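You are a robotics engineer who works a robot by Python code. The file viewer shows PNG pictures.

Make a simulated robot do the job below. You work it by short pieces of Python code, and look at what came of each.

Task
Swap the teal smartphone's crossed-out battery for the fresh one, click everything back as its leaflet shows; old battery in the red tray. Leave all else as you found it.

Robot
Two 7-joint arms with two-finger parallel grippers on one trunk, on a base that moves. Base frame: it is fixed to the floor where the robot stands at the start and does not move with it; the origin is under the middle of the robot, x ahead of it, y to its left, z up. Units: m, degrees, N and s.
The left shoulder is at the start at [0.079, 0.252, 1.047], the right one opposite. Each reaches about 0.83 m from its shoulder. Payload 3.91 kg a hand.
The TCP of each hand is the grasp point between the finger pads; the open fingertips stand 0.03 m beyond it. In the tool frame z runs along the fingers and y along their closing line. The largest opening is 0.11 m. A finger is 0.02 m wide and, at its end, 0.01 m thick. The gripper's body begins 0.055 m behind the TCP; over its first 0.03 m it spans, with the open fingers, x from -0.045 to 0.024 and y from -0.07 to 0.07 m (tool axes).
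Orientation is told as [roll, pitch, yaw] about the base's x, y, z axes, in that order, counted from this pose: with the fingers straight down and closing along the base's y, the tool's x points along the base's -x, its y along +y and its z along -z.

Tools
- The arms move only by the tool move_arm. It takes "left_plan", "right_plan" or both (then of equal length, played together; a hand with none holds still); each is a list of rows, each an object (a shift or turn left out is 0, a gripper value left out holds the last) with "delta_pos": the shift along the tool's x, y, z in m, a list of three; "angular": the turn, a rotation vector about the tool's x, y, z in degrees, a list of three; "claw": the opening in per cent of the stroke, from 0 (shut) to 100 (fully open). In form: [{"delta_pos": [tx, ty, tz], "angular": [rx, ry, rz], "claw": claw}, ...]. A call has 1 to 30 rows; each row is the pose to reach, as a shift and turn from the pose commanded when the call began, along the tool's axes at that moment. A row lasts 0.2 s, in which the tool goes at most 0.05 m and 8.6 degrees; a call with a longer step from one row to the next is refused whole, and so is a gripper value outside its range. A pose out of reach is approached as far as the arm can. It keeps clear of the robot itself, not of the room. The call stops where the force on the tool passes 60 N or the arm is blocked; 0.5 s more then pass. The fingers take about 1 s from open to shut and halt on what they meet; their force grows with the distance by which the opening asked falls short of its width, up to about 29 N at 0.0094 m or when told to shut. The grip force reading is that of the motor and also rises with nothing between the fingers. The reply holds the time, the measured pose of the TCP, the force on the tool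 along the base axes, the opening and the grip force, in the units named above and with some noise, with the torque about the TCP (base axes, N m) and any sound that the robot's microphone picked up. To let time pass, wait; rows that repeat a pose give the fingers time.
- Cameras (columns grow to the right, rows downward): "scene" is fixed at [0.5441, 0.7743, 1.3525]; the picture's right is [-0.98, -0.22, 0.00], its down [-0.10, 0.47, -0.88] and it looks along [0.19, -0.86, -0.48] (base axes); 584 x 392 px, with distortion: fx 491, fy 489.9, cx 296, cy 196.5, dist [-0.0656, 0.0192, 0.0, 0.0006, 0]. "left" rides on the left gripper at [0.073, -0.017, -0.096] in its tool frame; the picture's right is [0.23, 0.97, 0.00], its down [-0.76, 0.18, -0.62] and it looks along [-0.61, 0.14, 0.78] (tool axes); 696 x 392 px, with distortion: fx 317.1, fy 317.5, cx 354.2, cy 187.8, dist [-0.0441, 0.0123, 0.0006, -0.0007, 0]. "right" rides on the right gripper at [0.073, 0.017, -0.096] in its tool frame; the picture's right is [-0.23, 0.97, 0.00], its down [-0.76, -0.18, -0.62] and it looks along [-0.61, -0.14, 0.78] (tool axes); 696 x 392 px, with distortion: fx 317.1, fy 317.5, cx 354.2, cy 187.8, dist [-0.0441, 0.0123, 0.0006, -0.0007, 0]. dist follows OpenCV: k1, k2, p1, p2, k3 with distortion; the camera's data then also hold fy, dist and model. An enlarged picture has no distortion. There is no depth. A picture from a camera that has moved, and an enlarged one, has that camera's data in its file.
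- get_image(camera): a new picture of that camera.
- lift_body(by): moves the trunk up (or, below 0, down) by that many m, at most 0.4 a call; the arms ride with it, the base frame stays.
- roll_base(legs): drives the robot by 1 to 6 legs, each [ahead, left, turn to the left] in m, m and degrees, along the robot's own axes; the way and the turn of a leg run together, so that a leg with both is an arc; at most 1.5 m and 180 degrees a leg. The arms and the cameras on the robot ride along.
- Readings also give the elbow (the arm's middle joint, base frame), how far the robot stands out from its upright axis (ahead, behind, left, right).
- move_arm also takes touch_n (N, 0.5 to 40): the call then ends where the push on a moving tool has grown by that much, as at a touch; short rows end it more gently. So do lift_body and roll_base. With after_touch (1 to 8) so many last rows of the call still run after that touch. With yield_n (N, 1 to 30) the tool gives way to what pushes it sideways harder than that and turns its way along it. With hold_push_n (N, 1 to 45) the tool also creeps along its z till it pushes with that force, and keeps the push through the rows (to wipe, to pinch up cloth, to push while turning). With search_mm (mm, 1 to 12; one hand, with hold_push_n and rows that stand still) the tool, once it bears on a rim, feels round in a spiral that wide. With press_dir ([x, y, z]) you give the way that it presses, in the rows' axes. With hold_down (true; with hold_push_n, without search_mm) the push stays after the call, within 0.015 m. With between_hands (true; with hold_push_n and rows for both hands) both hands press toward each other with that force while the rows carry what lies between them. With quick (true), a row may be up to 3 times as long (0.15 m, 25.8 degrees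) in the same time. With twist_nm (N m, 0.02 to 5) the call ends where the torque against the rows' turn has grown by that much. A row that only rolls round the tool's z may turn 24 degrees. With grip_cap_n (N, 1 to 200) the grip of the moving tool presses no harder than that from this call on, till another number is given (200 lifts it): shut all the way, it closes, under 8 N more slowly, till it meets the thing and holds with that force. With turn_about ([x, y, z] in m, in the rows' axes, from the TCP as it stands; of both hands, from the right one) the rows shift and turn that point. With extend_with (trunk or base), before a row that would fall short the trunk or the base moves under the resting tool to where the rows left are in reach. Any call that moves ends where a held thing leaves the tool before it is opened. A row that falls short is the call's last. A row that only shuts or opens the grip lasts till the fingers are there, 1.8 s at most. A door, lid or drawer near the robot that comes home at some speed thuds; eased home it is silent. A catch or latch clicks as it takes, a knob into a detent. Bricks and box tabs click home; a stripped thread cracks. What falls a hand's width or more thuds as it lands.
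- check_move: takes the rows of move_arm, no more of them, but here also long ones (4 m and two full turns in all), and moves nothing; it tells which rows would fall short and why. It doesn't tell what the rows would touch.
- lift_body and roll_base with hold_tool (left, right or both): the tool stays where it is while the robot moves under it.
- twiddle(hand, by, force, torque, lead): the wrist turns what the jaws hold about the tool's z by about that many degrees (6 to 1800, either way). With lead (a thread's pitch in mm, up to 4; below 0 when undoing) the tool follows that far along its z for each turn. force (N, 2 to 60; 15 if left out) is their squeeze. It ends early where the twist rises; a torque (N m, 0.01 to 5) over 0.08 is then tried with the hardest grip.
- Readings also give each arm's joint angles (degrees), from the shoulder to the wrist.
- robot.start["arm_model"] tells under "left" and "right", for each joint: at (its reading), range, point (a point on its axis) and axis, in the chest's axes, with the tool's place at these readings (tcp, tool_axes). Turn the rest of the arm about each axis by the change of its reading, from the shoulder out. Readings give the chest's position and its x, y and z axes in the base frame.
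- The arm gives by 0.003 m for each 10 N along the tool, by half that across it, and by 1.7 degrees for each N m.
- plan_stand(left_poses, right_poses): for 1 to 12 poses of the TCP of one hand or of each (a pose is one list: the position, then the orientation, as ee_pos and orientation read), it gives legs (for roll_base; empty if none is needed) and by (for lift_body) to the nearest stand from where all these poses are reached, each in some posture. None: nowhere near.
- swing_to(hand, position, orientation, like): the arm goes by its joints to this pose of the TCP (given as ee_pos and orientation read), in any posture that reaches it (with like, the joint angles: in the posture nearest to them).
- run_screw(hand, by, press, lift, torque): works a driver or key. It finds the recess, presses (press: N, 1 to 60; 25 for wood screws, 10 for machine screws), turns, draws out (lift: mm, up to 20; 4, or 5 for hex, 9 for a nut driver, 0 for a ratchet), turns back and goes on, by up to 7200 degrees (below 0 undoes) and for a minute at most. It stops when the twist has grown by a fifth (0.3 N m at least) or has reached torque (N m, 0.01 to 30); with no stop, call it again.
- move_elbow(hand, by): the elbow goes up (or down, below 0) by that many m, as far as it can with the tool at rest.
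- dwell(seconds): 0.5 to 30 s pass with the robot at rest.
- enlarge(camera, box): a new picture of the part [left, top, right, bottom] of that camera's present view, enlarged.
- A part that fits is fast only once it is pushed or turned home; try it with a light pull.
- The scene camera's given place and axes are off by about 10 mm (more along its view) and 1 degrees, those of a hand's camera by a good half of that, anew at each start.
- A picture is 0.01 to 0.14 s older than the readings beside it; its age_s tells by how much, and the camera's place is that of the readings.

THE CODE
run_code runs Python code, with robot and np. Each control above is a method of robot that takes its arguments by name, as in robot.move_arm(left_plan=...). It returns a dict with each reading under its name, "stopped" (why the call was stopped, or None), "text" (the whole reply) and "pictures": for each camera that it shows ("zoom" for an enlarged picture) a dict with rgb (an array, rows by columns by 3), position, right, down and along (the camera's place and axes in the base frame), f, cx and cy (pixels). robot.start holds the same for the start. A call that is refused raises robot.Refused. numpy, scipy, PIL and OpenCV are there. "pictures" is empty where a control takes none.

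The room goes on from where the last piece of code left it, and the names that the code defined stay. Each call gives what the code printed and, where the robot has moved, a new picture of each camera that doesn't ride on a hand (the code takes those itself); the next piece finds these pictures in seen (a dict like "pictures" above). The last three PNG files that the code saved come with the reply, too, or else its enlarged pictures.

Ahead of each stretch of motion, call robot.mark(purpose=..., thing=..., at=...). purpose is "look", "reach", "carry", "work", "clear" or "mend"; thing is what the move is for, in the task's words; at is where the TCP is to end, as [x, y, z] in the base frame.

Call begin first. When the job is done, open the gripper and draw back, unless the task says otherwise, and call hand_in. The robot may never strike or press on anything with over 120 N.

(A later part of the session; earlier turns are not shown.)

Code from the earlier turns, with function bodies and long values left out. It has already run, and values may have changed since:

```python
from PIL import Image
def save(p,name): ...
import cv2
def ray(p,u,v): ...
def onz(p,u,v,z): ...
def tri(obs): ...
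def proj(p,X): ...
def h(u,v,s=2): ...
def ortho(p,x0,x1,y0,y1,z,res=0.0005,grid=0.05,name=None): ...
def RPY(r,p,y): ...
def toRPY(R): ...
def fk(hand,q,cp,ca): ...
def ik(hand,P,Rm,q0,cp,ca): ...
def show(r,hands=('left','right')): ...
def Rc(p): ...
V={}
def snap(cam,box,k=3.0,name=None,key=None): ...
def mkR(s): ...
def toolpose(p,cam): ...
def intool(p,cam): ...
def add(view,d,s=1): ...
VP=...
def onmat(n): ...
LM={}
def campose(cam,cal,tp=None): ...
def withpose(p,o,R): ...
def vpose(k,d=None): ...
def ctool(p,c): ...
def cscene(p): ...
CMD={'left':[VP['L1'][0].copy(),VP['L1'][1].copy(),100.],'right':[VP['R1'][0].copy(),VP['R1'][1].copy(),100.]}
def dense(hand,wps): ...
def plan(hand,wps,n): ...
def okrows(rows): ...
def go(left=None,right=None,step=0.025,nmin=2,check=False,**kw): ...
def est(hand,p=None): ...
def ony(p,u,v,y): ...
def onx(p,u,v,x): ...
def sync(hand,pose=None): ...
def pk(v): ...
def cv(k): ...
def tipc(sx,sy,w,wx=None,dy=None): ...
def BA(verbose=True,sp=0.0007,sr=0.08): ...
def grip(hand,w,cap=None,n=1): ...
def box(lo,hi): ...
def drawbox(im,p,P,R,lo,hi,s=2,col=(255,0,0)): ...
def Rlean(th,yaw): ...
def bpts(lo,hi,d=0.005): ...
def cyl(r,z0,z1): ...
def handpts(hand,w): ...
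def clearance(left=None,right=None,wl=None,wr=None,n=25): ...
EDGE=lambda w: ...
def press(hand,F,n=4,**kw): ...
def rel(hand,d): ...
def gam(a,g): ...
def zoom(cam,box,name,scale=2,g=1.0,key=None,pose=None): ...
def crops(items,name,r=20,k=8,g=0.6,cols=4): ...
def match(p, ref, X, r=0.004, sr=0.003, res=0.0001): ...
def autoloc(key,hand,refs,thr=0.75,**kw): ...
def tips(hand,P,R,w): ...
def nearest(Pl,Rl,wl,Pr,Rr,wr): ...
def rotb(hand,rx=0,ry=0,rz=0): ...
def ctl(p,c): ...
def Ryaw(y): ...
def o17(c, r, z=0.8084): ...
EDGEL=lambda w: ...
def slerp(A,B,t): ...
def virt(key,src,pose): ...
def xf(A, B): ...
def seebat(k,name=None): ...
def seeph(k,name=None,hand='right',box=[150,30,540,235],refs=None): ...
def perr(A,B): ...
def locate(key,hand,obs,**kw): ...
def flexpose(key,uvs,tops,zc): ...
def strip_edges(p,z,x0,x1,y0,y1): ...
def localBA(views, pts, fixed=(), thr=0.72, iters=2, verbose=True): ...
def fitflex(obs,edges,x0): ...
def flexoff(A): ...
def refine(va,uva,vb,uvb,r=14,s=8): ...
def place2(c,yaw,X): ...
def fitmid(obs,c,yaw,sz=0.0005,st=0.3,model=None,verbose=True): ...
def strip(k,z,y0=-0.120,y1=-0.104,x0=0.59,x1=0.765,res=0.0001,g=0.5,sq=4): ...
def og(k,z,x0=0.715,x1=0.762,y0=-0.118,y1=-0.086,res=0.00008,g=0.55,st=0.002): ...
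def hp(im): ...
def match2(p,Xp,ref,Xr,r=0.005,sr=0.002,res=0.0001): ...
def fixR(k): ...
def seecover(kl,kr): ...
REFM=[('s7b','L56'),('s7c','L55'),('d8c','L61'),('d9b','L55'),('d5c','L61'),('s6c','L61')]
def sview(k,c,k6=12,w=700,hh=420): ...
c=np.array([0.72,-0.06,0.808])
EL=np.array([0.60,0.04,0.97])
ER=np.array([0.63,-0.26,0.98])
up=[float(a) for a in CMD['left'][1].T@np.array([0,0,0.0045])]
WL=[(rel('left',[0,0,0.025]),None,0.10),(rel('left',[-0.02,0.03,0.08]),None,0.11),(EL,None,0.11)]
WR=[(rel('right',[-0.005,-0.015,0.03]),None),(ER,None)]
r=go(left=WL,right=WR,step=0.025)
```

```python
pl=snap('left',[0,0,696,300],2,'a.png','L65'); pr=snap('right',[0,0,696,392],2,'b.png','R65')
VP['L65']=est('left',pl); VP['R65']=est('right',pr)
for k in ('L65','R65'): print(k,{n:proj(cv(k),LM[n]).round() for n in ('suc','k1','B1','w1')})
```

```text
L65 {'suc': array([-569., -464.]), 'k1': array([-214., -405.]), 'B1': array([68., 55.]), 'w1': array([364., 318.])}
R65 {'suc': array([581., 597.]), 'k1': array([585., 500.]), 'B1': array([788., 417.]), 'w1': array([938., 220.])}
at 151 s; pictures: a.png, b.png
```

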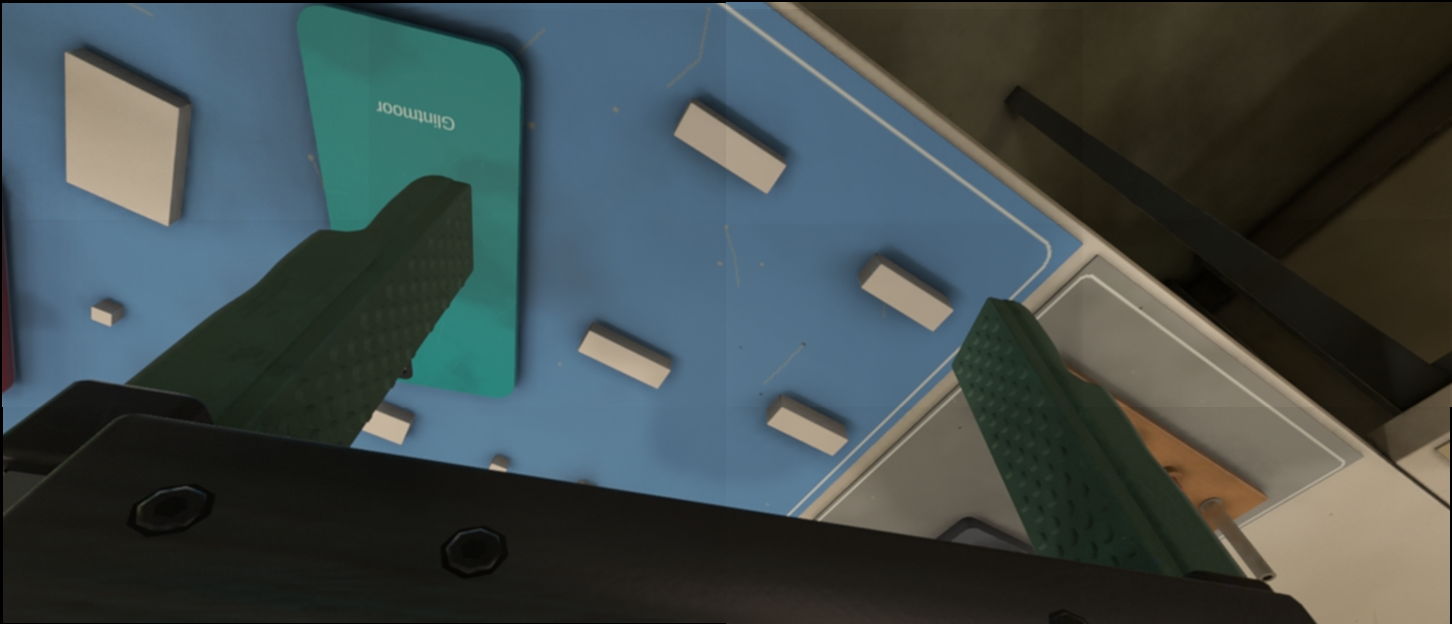

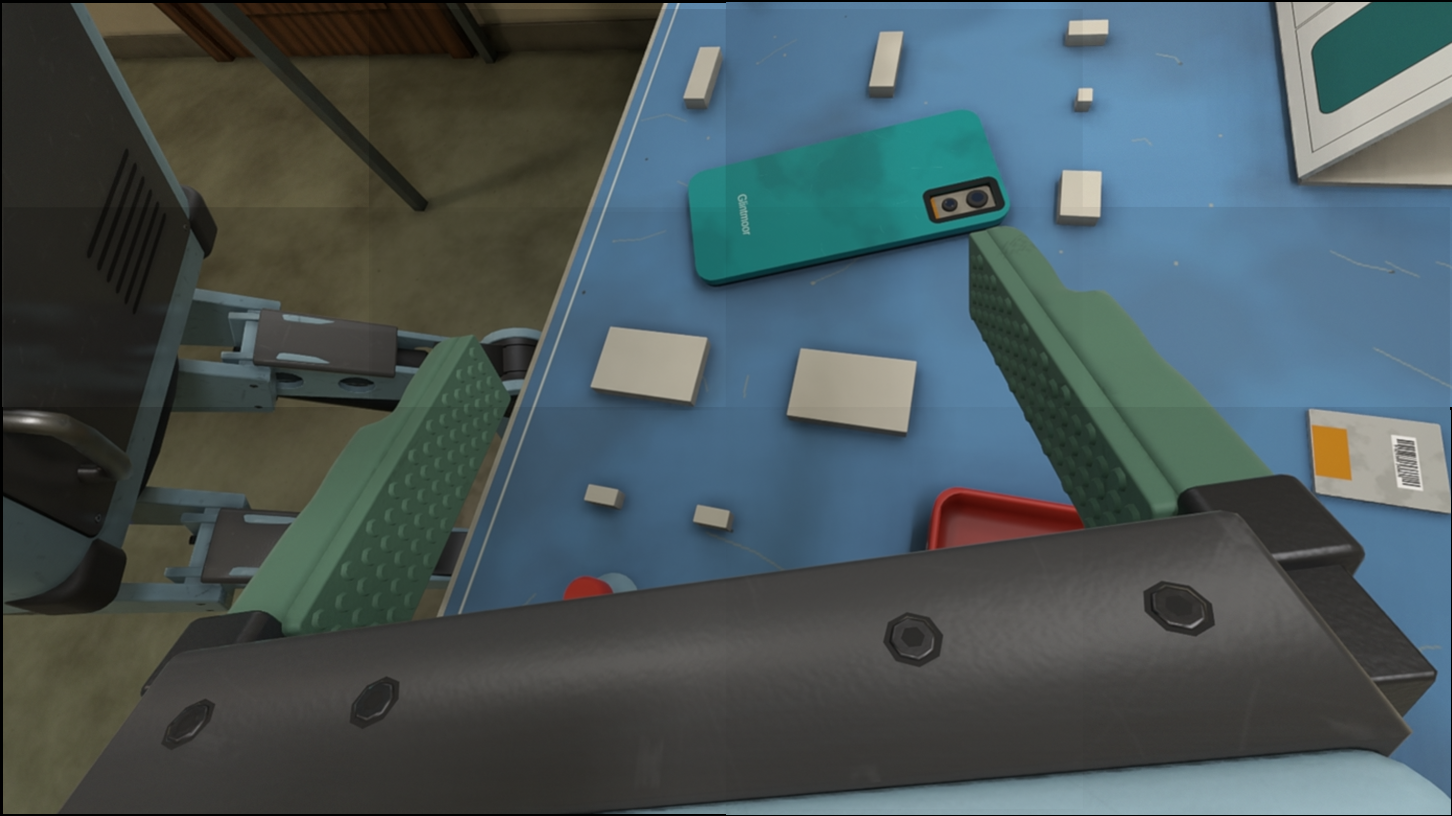

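Request:
hand_in()

```text
Handed in.
```

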